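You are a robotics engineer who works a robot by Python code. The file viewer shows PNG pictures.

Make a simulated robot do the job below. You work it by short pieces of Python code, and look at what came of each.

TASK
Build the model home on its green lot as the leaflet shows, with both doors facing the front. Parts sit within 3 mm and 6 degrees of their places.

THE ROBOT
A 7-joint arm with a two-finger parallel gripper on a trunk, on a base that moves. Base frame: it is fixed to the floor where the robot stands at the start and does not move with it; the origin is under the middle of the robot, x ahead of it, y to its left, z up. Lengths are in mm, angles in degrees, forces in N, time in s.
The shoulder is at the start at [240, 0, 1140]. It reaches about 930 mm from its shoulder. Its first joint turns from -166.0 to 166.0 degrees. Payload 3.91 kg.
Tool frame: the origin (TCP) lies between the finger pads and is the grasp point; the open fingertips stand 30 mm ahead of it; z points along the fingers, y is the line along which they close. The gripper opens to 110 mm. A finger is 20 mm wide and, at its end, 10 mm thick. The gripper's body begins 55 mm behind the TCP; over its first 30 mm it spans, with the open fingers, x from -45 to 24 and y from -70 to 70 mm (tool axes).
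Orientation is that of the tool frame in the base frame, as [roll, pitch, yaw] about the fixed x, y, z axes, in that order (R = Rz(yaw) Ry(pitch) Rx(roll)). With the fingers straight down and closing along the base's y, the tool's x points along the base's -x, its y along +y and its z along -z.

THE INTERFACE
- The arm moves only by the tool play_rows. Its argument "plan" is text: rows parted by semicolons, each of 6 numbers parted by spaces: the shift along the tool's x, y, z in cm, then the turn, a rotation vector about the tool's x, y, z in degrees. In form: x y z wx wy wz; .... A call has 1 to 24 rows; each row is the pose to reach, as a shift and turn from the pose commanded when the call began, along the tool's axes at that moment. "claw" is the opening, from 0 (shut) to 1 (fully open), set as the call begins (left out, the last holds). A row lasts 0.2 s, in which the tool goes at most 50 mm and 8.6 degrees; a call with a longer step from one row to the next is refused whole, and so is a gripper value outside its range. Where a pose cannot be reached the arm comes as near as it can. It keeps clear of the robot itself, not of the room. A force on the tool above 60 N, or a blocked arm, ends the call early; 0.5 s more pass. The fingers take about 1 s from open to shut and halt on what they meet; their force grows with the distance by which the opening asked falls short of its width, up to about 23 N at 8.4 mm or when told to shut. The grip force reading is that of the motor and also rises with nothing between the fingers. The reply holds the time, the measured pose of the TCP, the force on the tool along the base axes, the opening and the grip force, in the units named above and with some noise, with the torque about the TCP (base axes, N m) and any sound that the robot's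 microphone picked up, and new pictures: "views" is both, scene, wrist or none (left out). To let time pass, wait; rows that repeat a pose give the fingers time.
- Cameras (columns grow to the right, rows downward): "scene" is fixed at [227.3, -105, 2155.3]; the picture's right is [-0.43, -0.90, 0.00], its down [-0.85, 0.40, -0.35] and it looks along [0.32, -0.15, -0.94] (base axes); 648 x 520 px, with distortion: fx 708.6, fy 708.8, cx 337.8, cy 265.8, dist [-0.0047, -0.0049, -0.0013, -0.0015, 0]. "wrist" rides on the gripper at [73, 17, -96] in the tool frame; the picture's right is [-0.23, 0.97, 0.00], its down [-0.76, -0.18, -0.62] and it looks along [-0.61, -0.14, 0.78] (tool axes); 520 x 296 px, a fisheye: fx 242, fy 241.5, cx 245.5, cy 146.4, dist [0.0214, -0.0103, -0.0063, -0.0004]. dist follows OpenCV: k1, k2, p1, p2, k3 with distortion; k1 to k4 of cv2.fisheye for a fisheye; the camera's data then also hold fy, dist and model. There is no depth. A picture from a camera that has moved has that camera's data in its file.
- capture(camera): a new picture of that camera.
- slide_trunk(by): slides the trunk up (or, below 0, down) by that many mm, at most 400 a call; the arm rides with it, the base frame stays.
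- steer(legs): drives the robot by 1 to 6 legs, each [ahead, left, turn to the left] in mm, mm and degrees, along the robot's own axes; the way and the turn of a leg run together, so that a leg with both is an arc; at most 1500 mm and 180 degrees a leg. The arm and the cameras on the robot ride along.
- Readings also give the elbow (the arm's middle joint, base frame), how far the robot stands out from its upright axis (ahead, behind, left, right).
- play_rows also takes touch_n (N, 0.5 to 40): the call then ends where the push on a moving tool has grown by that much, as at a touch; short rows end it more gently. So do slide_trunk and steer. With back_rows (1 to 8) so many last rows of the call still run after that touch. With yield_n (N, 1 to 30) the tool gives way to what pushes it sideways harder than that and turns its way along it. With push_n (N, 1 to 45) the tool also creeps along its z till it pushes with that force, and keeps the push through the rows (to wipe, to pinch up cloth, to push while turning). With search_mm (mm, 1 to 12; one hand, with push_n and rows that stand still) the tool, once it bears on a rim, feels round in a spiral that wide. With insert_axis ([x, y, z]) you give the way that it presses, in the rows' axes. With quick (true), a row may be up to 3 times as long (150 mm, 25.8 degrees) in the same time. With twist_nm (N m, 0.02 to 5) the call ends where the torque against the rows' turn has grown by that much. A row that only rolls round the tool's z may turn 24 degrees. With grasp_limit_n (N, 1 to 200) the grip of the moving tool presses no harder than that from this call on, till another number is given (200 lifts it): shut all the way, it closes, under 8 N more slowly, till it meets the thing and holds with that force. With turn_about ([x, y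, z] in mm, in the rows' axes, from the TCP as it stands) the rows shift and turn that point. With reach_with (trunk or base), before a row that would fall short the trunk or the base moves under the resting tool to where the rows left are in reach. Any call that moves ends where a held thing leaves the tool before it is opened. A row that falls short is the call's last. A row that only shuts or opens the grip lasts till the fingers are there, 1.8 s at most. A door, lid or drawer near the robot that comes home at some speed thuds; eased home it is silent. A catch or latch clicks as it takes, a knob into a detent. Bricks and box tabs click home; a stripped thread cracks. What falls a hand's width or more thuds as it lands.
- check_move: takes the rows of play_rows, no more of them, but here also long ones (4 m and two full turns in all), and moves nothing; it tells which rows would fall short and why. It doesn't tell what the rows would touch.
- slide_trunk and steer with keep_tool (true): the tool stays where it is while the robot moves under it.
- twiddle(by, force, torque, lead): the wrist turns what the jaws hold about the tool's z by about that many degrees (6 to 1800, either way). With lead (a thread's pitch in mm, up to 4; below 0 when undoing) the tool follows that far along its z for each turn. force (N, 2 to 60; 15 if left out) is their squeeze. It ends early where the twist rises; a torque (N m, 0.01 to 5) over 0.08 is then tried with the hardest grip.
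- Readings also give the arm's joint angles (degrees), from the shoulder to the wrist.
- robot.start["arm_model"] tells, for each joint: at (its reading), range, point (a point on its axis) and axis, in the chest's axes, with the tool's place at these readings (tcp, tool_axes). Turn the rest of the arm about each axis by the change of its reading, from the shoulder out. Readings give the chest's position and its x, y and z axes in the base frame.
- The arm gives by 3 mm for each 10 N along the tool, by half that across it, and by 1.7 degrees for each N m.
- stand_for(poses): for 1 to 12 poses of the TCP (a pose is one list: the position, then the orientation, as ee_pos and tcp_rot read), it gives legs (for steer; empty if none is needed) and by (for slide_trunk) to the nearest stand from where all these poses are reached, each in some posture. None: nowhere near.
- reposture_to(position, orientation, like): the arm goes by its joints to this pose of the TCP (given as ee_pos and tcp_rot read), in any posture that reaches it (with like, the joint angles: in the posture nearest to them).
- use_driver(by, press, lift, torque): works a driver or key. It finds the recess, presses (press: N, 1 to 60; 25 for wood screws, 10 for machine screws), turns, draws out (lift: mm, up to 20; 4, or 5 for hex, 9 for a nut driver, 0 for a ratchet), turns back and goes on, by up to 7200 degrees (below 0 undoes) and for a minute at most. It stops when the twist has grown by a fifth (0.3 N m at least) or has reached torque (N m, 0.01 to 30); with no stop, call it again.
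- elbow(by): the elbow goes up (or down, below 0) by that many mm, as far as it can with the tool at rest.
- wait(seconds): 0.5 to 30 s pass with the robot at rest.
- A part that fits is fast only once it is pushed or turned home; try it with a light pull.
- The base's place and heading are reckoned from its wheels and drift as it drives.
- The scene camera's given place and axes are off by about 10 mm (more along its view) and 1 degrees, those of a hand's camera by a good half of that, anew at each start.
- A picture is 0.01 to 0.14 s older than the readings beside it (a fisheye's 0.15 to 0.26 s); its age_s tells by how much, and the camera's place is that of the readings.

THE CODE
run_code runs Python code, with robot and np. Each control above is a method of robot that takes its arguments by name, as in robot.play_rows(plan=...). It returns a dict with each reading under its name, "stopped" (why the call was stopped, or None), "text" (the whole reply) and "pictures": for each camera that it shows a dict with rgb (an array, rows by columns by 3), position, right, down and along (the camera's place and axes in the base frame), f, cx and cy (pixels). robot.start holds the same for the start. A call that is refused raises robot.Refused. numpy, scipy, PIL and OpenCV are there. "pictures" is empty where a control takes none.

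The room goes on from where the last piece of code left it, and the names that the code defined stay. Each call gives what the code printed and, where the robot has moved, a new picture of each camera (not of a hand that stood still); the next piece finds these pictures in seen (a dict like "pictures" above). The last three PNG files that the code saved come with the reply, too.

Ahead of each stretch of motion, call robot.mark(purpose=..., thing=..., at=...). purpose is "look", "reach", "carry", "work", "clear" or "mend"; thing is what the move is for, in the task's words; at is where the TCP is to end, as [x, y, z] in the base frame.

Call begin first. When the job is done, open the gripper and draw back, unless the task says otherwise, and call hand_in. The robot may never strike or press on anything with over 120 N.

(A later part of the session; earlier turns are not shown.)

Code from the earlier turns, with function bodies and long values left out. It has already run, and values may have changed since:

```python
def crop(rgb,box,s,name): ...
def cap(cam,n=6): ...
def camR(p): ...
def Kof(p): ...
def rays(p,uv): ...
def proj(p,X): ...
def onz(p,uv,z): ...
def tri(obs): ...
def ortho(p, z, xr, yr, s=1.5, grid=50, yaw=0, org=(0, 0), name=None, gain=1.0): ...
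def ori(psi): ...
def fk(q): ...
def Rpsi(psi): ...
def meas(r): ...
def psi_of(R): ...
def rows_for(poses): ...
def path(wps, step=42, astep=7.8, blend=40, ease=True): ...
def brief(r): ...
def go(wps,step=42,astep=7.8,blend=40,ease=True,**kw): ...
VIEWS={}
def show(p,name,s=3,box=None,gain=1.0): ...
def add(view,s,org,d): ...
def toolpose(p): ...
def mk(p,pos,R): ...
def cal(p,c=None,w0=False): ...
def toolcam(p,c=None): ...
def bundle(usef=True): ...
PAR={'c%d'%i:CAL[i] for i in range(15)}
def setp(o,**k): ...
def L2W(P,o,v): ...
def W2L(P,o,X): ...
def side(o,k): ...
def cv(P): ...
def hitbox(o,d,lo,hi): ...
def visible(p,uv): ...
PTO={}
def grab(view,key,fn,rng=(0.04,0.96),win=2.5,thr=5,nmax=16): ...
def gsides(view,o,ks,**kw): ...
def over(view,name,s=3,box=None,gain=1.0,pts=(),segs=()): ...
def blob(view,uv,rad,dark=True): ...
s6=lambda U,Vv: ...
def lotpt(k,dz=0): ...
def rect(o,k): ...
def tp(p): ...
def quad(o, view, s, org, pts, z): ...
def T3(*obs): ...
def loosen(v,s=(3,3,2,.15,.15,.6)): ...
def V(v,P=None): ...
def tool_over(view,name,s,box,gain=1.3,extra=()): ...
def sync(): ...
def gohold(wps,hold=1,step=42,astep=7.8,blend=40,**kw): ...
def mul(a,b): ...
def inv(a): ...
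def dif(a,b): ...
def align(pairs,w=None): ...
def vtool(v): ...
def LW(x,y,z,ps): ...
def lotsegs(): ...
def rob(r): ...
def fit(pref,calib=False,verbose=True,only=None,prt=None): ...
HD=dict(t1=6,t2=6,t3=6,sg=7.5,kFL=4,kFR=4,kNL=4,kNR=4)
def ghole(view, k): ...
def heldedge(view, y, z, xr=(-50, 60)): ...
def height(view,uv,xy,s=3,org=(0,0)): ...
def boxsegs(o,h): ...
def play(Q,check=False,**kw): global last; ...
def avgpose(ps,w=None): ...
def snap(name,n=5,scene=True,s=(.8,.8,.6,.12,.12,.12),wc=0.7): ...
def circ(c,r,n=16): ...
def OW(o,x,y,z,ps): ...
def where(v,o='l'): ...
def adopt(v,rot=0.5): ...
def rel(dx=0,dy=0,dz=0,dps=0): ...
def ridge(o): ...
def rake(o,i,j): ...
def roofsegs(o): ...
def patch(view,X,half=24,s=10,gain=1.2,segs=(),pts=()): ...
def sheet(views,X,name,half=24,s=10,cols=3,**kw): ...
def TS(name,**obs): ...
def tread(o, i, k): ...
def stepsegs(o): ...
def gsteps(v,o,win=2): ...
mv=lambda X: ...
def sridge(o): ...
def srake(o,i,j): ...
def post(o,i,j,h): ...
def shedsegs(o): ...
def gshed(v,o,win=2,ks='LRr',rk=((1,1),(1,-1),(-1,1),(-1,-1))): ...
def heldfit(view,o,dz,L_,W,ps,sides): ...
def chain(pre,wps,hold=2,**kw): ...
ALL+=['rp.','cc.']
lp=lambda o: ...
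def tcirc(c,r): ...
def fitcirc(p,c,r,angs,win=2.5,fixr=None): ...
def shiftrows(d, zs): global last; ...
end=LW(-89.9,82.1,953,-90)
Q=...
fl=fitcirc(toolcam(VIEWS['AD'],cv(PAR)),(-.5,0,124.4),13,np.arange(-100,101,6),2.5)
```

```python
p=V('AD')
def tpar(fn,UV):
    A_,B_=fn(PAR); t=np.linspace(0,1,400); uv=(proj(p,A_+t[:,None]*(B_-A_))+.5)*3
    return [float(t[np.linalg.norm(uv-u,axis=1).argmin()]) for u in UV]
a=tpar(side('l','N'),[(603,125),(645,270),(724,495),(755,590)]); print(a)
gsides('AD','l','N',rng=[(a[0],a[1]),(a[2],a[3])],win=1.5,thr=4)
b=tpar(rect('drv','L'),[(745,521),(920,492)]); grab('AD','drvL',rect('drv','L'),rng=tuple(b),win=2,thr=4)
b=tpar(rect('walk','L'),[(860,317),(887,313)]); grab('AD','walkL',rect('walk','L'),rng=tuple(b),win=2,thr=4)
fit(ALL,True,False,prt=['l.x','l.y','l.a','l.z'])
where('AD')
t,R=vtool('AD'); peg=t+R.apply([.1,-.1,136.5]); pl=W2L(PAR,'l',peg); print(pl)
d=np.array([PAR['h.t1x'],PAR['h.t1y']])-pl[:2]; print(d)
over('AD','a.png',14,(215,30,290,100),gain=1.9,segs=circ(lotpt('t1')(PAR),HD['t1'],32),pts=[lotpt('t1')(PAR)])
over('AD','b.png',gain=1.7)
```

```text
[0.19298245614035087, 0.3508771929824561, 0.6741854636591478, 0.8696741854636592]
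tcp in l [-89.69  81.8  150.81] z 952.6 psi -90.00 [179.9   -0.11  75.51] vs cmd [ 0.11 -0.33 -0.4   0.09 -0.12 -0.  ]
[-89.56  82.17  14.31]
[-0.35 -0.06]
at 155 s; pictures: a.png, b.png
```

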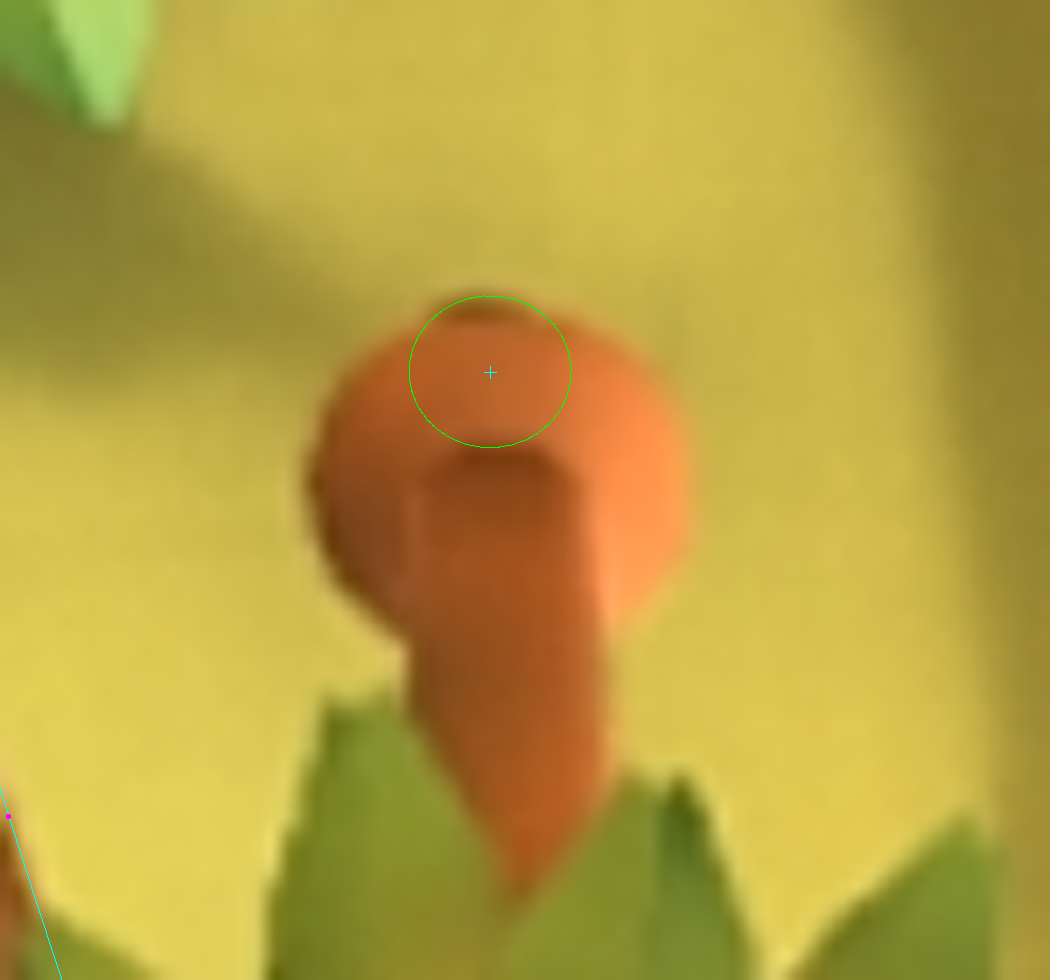

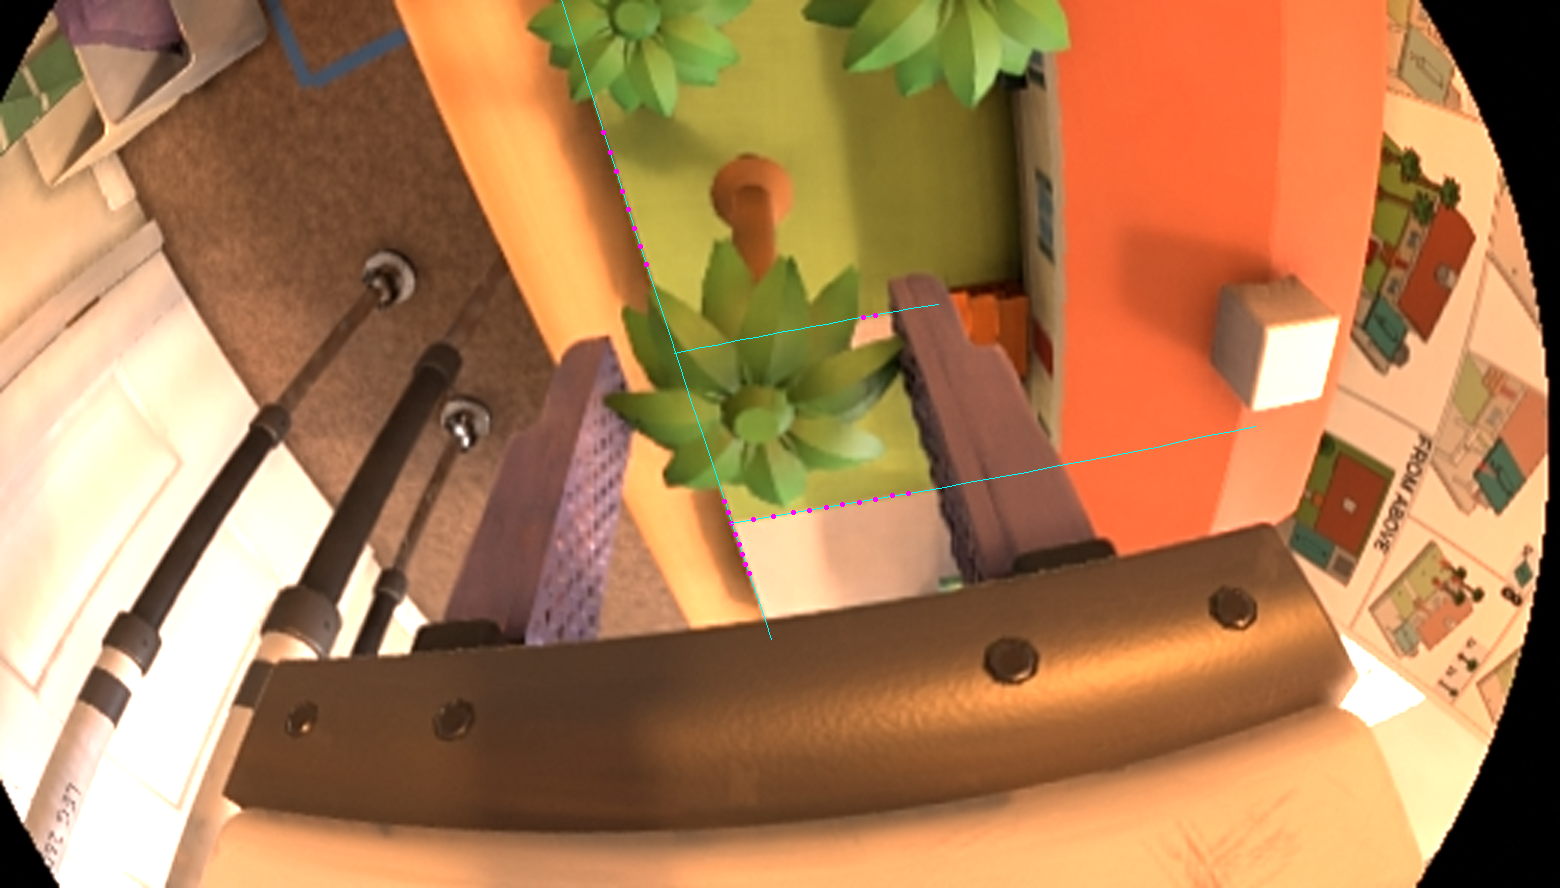

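```python
adopt('AD',rot=0)
Q=shiftrows(d,(949,943,938.5,934.5,930.5,926.5,923.5))
robot.mark(purpose='carry',thing='second tall palm',at=[float(Q[-1][0]),float(Q[-1][1]),926])
play(Q,touch_n=3)
snap('AE',scene=False)
print(fitcirc(toolcam(VIEWS['AE'],cv(PAR)),(-.5,0,124.4),13,np.arange(-100,101,6),2.5))
c=fitcirc(V('AE'),lotpt('t1')(PAR),13,np.arange(-30,181,6),2.5); print(c,W2L(PAR,'l',c[0]))
over('AE','a.png',gain=1.7,segs=circ(lotpt('t1')(PAR),13))
```

```text
t 157.1 pos [609.3, 50.7, 924.4] psi -104.5 rot [179.9, -0.2, 75.5] F [0.2, 0.0, 0.6] T [0.0, 0.03, -0.04] w 54.5 gf 10.9 stop stopped in row 7: the force on the tool changed by as much as was asked; the commanded pose now lies on the row's line, as far along as the tool got
   cmd [609.65  51.05 924.16] q [-108.1, 87.1, 89.1, 108.1, -87.3, -91.7, 91.7] elbow [252.6, 97.6, 1122.1] chest [150.6, -243.8, 1138.4]
   >> joints allow a turn about the tool's z of: [80.0, -260.0]
   >> stopped in row 7: the force on the tool changed by as much as was asked; the commanded pose now lies on the row's line, as far along as the tool got
AE meas-cmd [-0.35 -0.35  0.24  0.17 -0.15 -0.01] pic-cmd [-0.05 -0.17 -0.24  0.18 -0.12 -0.01]
(array([ -0.32,  -0.13, 124.4 ]), np.float64(12.91), 0.05)
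(array([609.88,  51.63, 801.8 ]), np.float64(12.67), 0.09) [-89.97  82.35   0.  ]
at 157 s; pictures: scene, wrist, a.png
```

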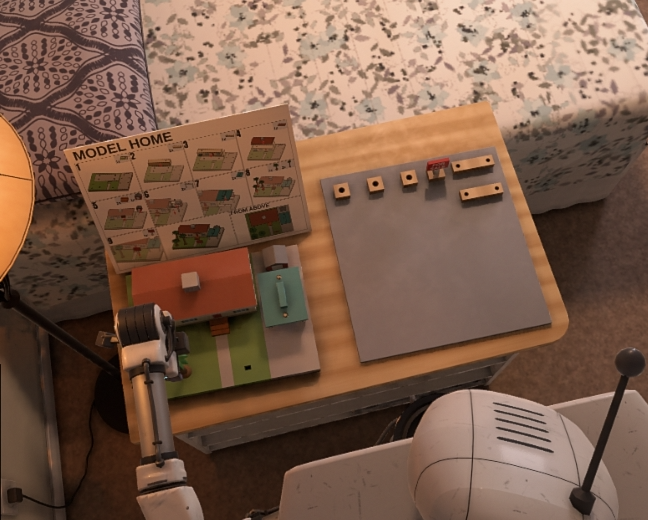

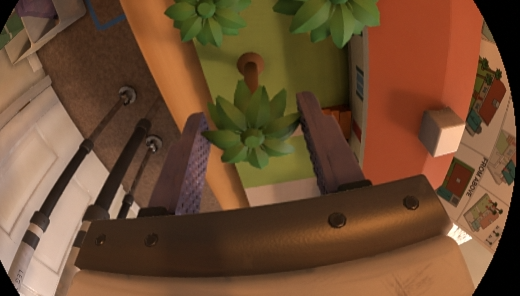

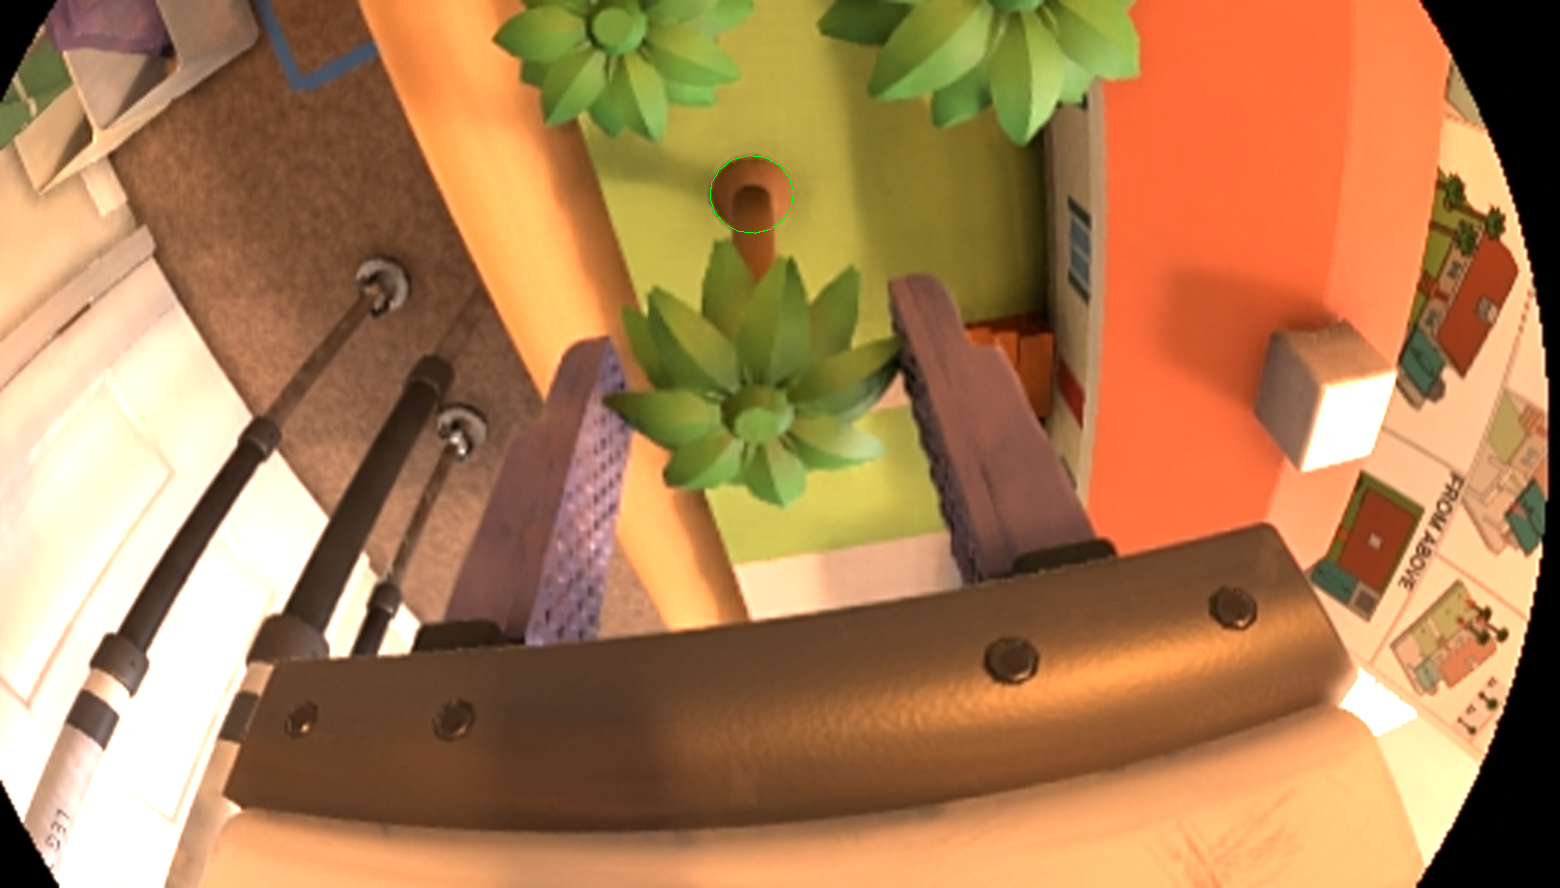

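```python
setp('sn',x=786.5,y=-603.5,a=-14,z=850,L=46,W=7)
vs=['AB','R2','S2','J2','X','Y','C','D','SAD']
sheet(vs,(786.5,-603.5,830),'a.png',half=36,s=7,segs=boxsegs('sn',27))
sheet(vs,(786.5,-603.5,830),'b.png',half=36,s=7)
```

```text
at 157 s; pictures: a.png, b.png
```

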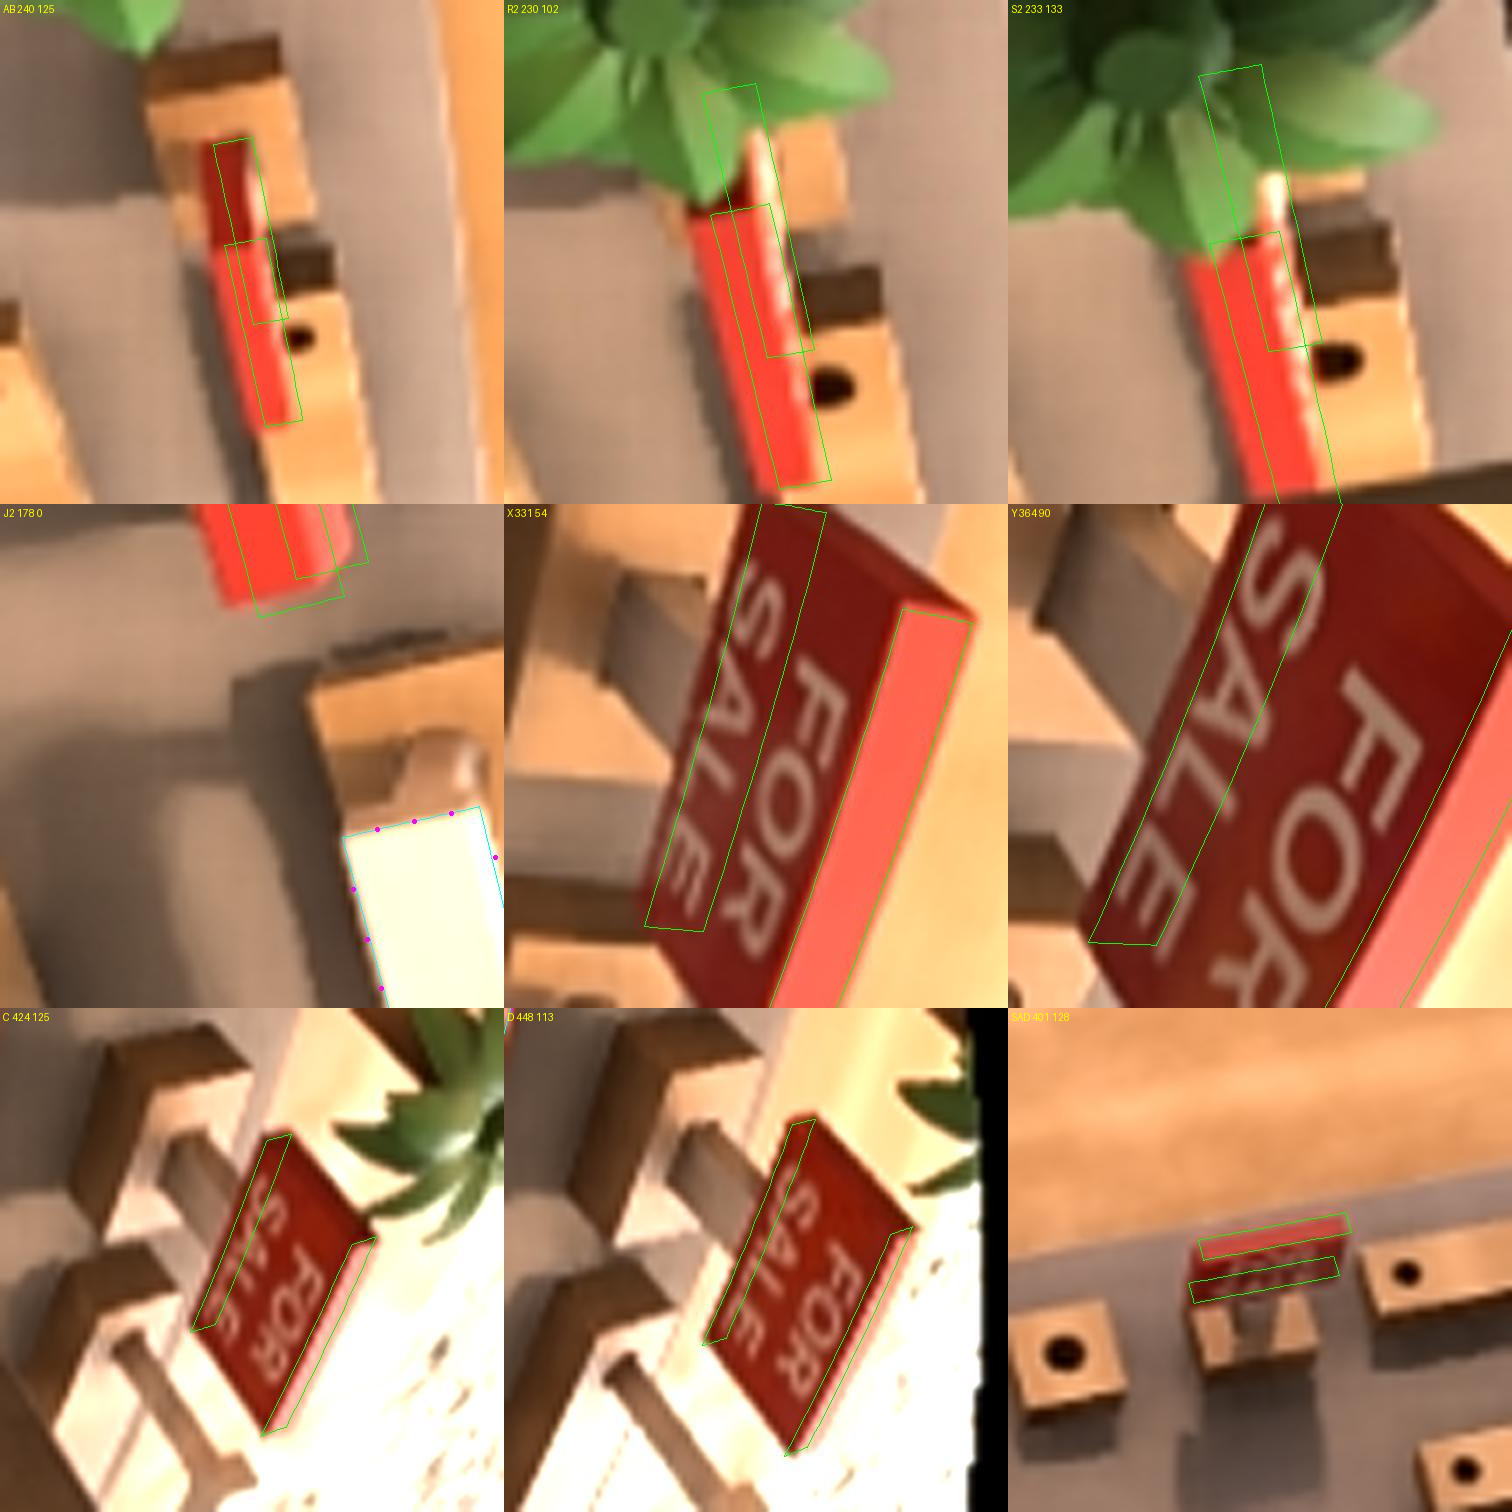

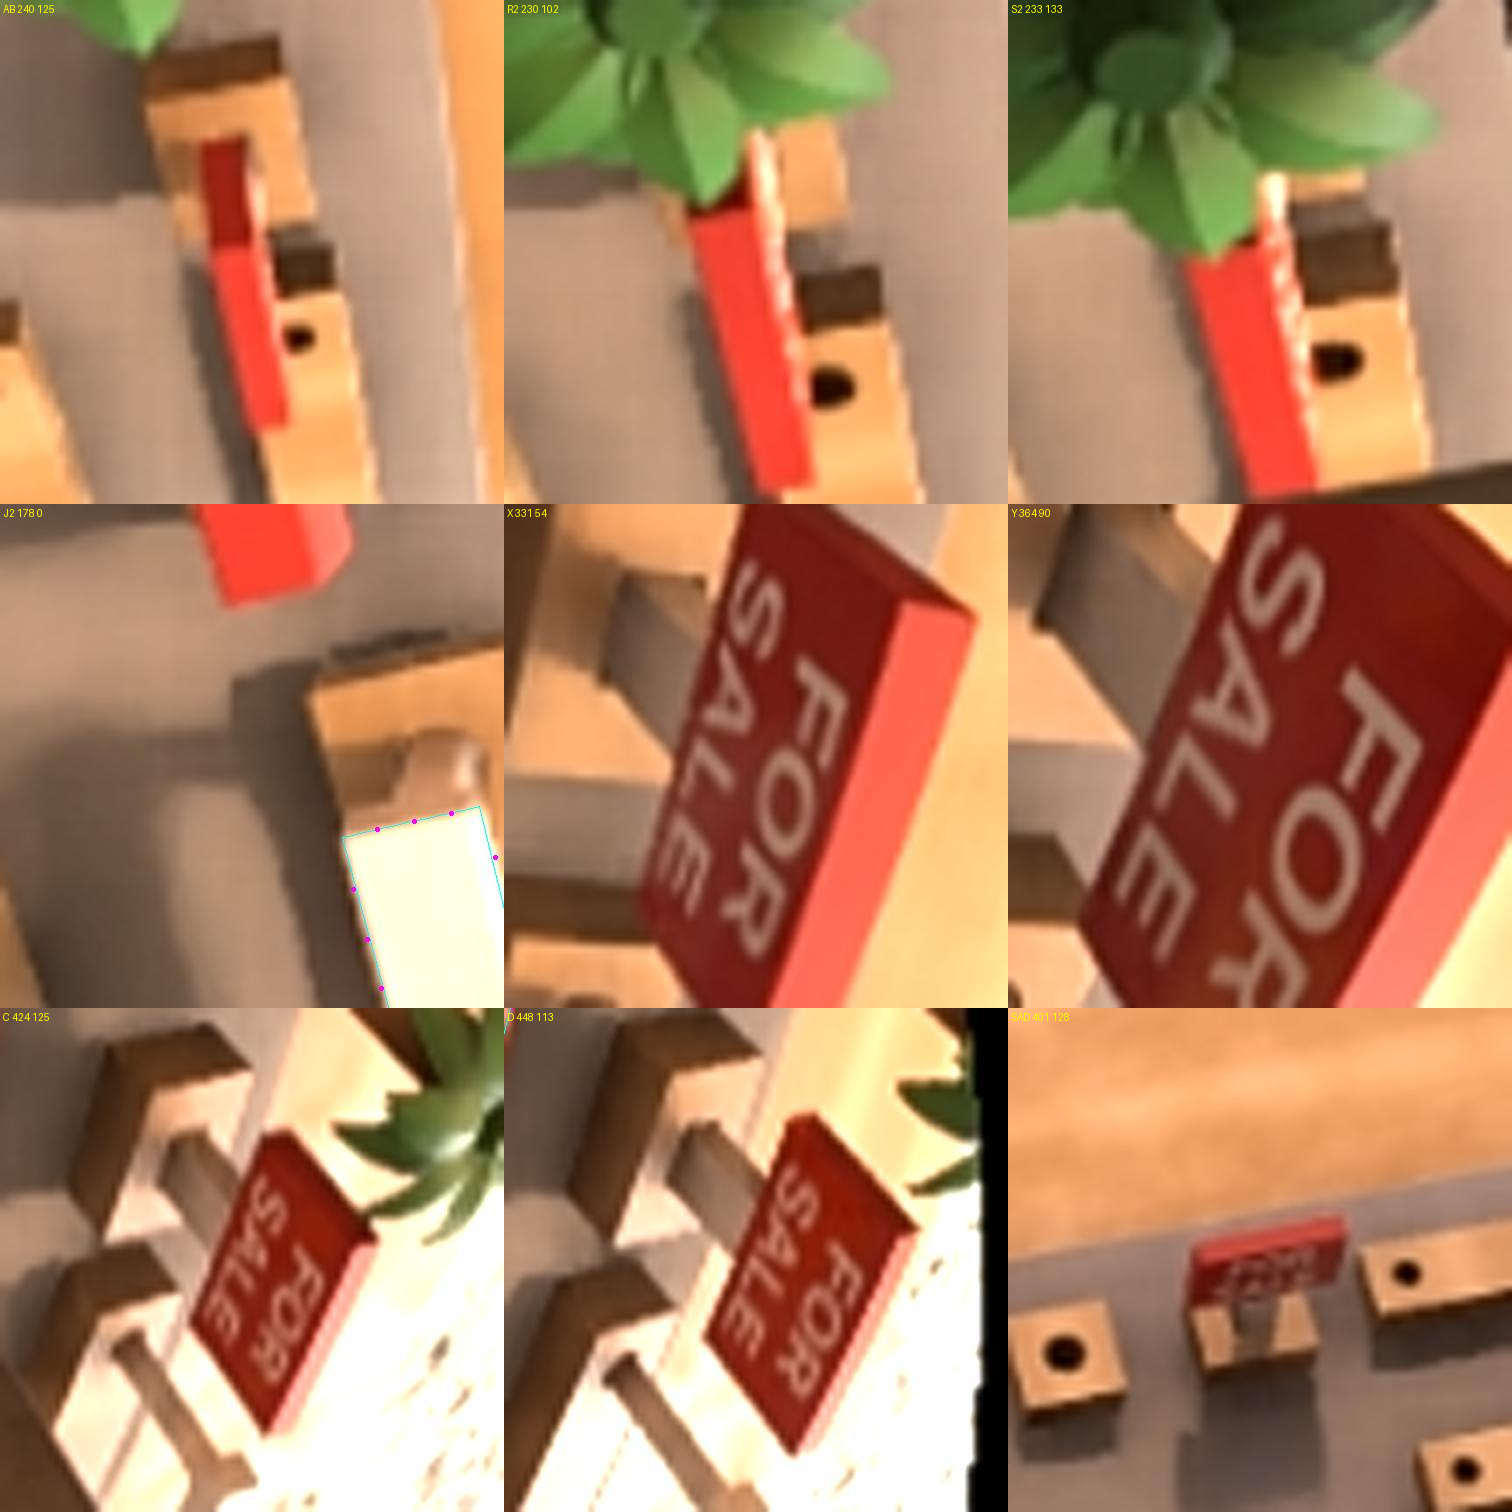

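```python
setp('sn',x=784.2,y=-602.3,a=-14,z=852,L=46,W=7)
PAR['sn.H']=28.
def low(o,k): return lambda P:[q-np.array([0,0,P[o+'.H']]) for q in side(o,k)(P)]
for it in range(2):
    w=2-it*.8
    gsides('AB','sn','NLR',rng=(.15,.85),win=w); gsides('R2','sn','NR',rng=(.15,.85),win=w)
    gsides('J2','sn','R',rng=(.15,.85),win=w); gsides('J2','sn','N',rng=(.6,.97),win=w)
    gsides('X','sn','NFLR',rng=(.12,.88),win=w); gsides('Y','sn','NFL',rng=(.12,.88),win=w)
    for v in ('X','Y','C','D'): grab(v,'snNlow',low('sn','N'),rng=[(.05,.3),(.7,.95)],win=w+.5)
    grab('AB','snLlow',low('sn','L'),rng=(.15,.85),win=w)
    fit(['sn.'],verbose=True)
setp('po',x=PAR['sn.x'],y=PAR['sn.y'],a=PAR['sn.a'],z=823.6,L=11,W=6)
sheet(vs,(786.5,-603.5,830),'a.png',half=36,s=7,segs=boxsegs('sn',PAR['sn.H'])+boxsegs('po',22))
print(W2L(PAR,'l',(PAR['sn.x'],PAR['sn.y'],PAR['sn.z'])))
sgv=[k[0] for k in PTO if k[1]=='sg']; print(sgv)
h=lotpt('sg')(PAR); setp('sgh',x=h[0],y=h[1],a=PAR['l.a'],z=h[2],L=12,W=8)
print([(v,round(float(np.linalg.norm(V(v)['position']-h)))) for v in sgv])
```

```text
sn.x=784.99(0.13), sn.y=-601.47(0.12), sn.a=-13.80(0.29), sn.z=852.80(0.14), sn.L=45.34(0.18), sn.W=7.54(0.22), sn.H=29.63(0.18)
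bad: {('D', 'snNlow'): 0.63} rms 0.25 n 18
sn.x=785.00(0.10), sn.y=-601.47(0.12), sn.a=-13.89(0.28), sn.z=852.74(0.13), sn.L=45.30(0.18), sn.W=7.52(0.15), sn.H=29.61(0.17)
bad: {} rms 0.22 n 19
[ 242.99 -506.16   50.94]
['S1', 'F', 'G', 'H3']
[('S1', 1422), ('F', 296), ('G', 319), ('H3', 250)]
at 157 s; pictures: a.png
```

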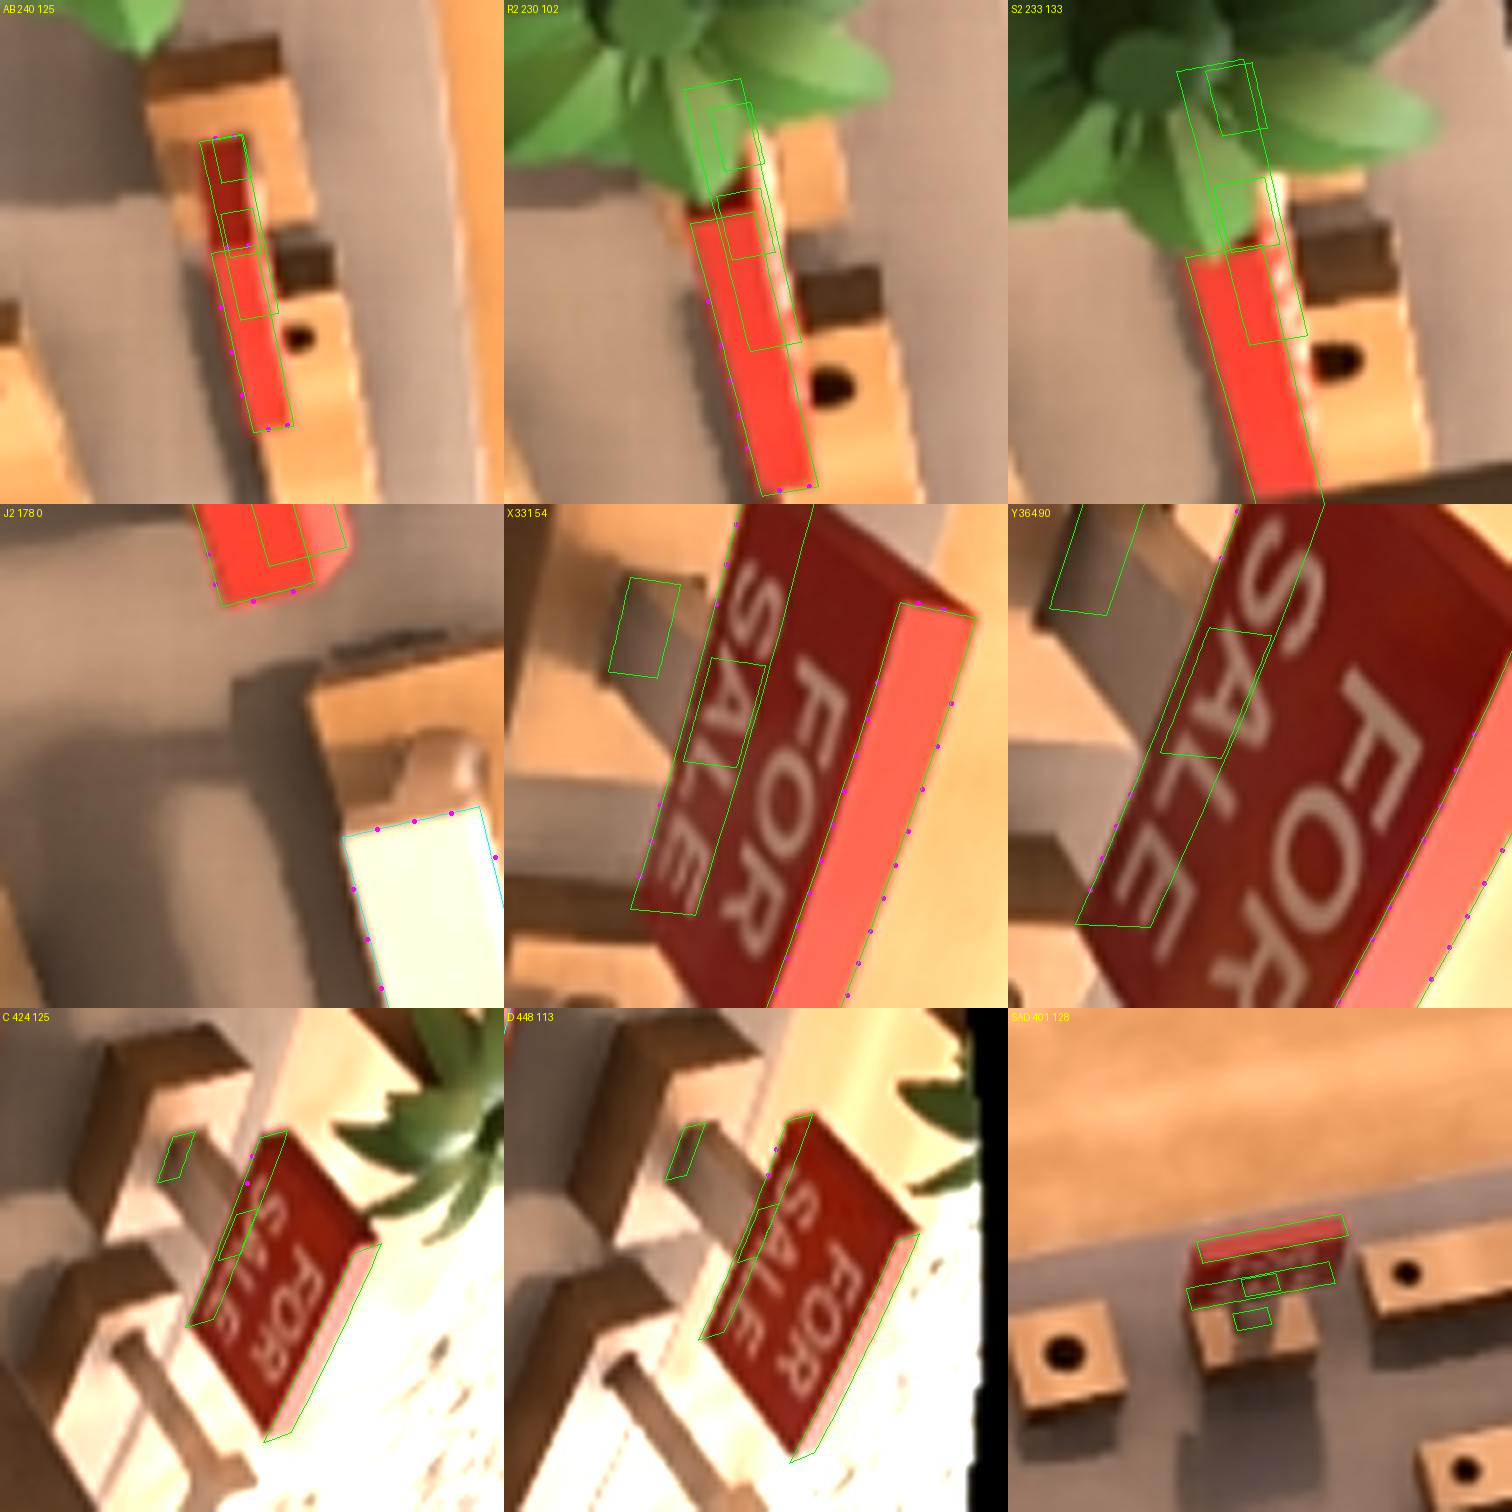

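```python
cand=[]
for v,pv in VIEWS.items():
    if pv['model']!='fisheye': continue
    try: p=V(v)
    except Exception: continue
    uv=proj(p,h); dd=np.linalg.norm(p['position']-h)
    if np.dot(h-p['position'],p['along'])>0 and visible(pv,uv)[0]: cand.append((round(dd),v))
cand.sort(); print(cand)
sheet([v for _,v in cand[:9]],h,'a.png',half=16,s=14,segs=boxsegs('sgh',0),gain=1.6)
```

```text
[(181, 'M2'), (231, 'I2'), (250, 'H3'), (294, 'AE'), (296, 'F'), (301, 'H2'), (304, 'H'), (316, 'AD'), (319, 'G'), (596, 'W0')]
at 157 s; pictures: a.png
```

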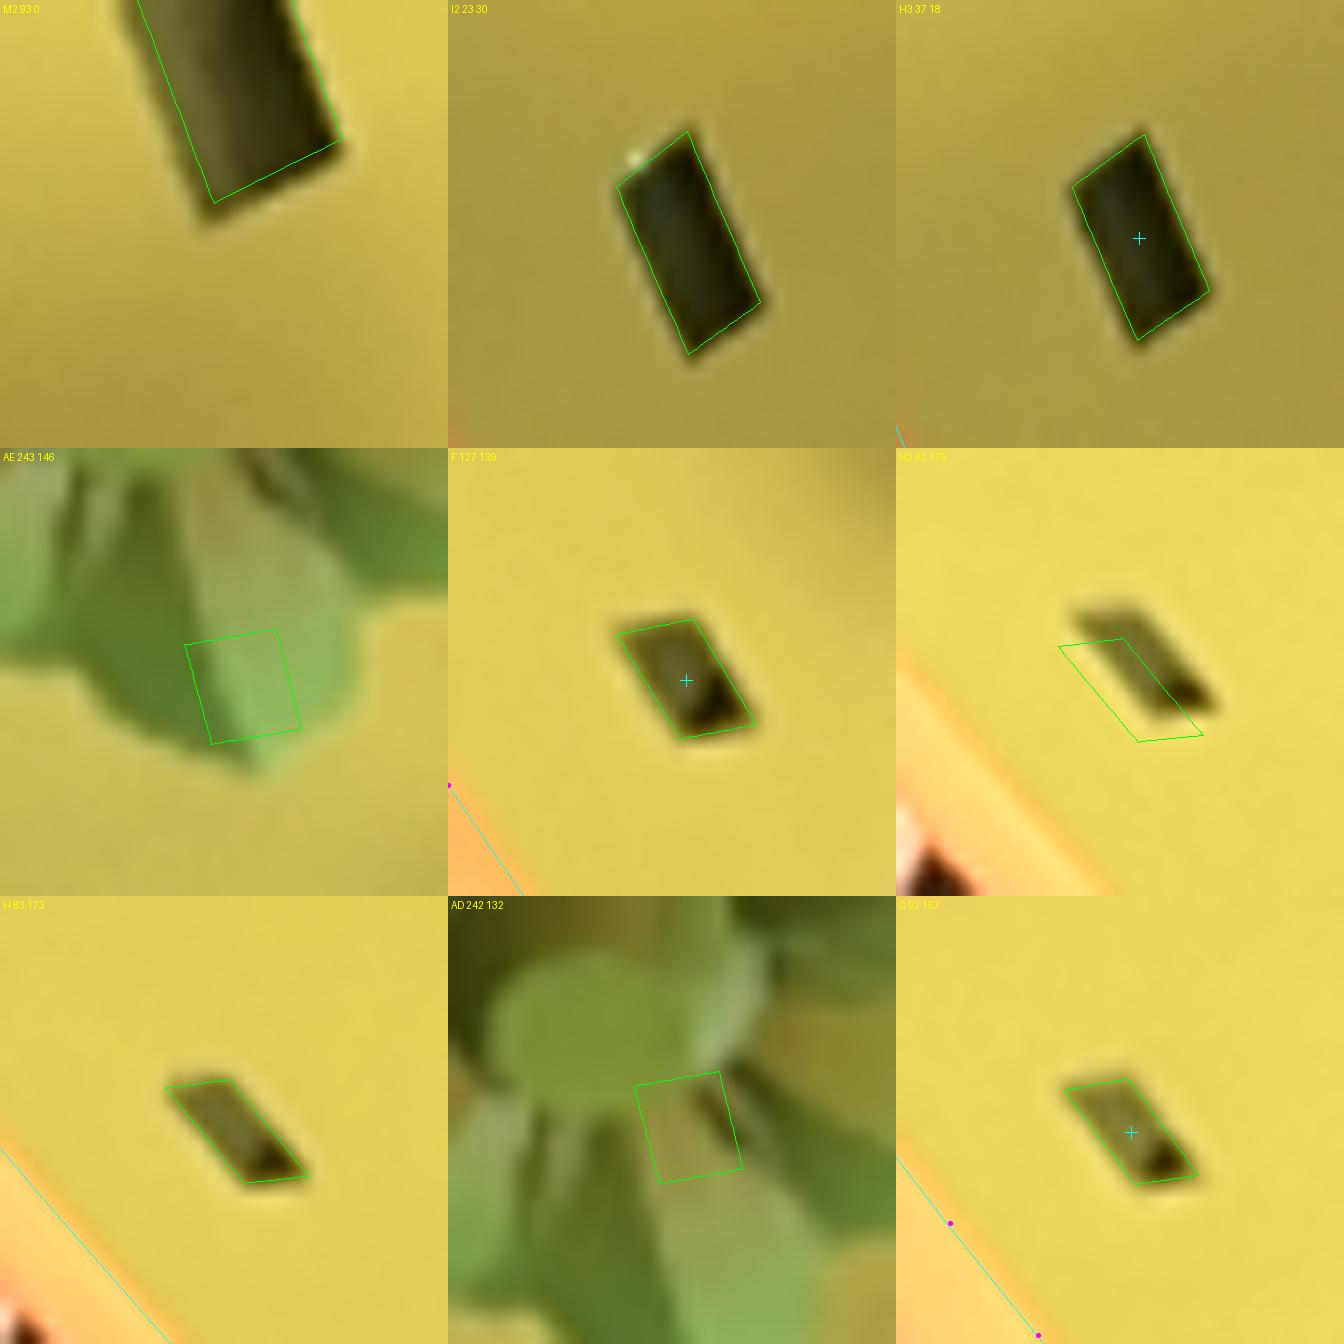

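```python
robot.mark(purpose='clear',thing='second tall palm',at=list(rel(dz=46)[:3]))
play([rel(dz=.4)],claw=68/110)
pg=(PAR['sn.x']+.3,PAR['sn.y'],900,-104.0)
robot.mark(purpose='reach',thing='FOR SALE sign',at=[pg[0],pg[1],867.5])
Q=chain([rel(dz=8),rel(dz=26)],[rel(dz=48),(pg[0]-3,pg[1]+6,918,pg[3]),pg],hold=2,blend=[14,25],step=44)
print(len(Q))
for q in Q: print(np.round(W2L(PAR,'l',q[:3])[:2],1),np.round(q[2]-32.4,1))
play(Q,check=True)
```

```text
t 157.8 pos [609.3, 50.7, 924.4] psi -104.5 rot [179.9, -0.2, 75.5] F [0.2, -0.4, -0.4] T [-0.02, 0.0, -0.05] w 67.9 gf 0.0 stop None
   cmd [609.65  51.05 924.56] q [-108.1, 87.1, 89.1, 108.1, -87.3, -91.7, 91.7] elbow [252.6, 97.6, 1122.1] chest [150.6, -243.7, 1138.4]
   >> joints allow a turn about the tool's z of: [80.0, -270.0]
22
[-90.   81.7] 900.2
[-90.   81.7] 918.2
[-88.9  79.7] 935.1
[-72.5  50.6] 937.3
[-51.2  13. ] 933.7
[-30.  -24.6] 930.2
[ -8.8 -62.3] 926.7
[ 12.5 -99.9] 923.2
[  33.7 -137.6] 919.6
[  55.  -175.2] 916.1
[  76.2 -212.9] 912.6
[  97.5 -250.5] 909.1
[ 118.7 -288.1] 905.5
[ 140.  -325.8] 902.0
[ 161.2 -363.4] 898.5
[ 182.5 -401.1] 895.0
[ 203.7 -438.7] 891.4
[ 224.9 -476.3] 887.9
[ 239.3 -500.7] 878.6
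[ 243.3 -506.1] 867.6
[ 243.3 -506.1] 867.6
[ 243.3 -506.1] 867.6
22 every row is in reach
at 158 s; pictures: scene, wrist
```

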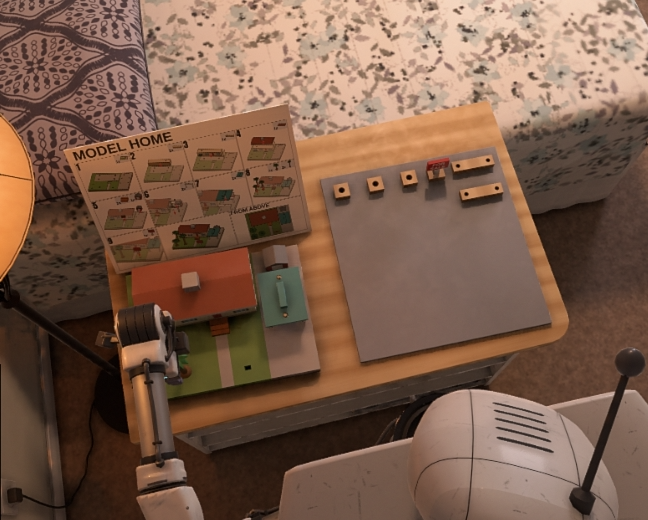

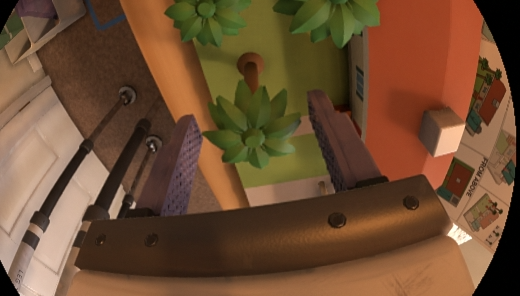

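```python
play(Q)
snap('AF')
over('AF','a.png',segs=boxsegs('sn',PAR['sn.H']),gain=1.1)
over('AF','b.png',9,(200,30,310,150),segs=boxsegs('sn',PAR['sn.H']),gain=1.1)
show(VIEWS['SAF'],'c.png',6,(95,235,335,415),1.4)
where('AF','sn')
```

```text
t 162.3 pos [783.7, -602.6, 900.3] psi -104.0 rot [179.7, -0.2, 76.0] F [-0.1, -0.4, 0.5] T [0.02, 0.01, -0.01] w 67.9 gf 0.0 stop None
   cmd [ 785.3  -601.47  900.  ] q [-15.2, 87.8, 91.4, 69.0, -88.1, -88.0, 37.2] elbow [610.4, -286.2, 1118.9] chest [150.0, -243.5, 1134.1]
   >> mean force: [0.43, 0.54, 0.01]
   >> joints allow a turn about the tool's z of: [130.0, -210.0]
AF meas-cmd [-1.6  -1.13  0.3   0.12 -0.34 -0.  ] pic-cmd [-1.77 -0.8   0.41  0.14 -0.22 -0.02]
tcp in sn [-0.75 -0.93 47.52] z 900.3 psi -90.12 [179.82  -0.14  75.99] vs cmd [-1.25 -0.72  0.26  0.1  -0.21 -0.01]
at 162 s; pictures: scene, wrist, a.png, b.png, c.png
```

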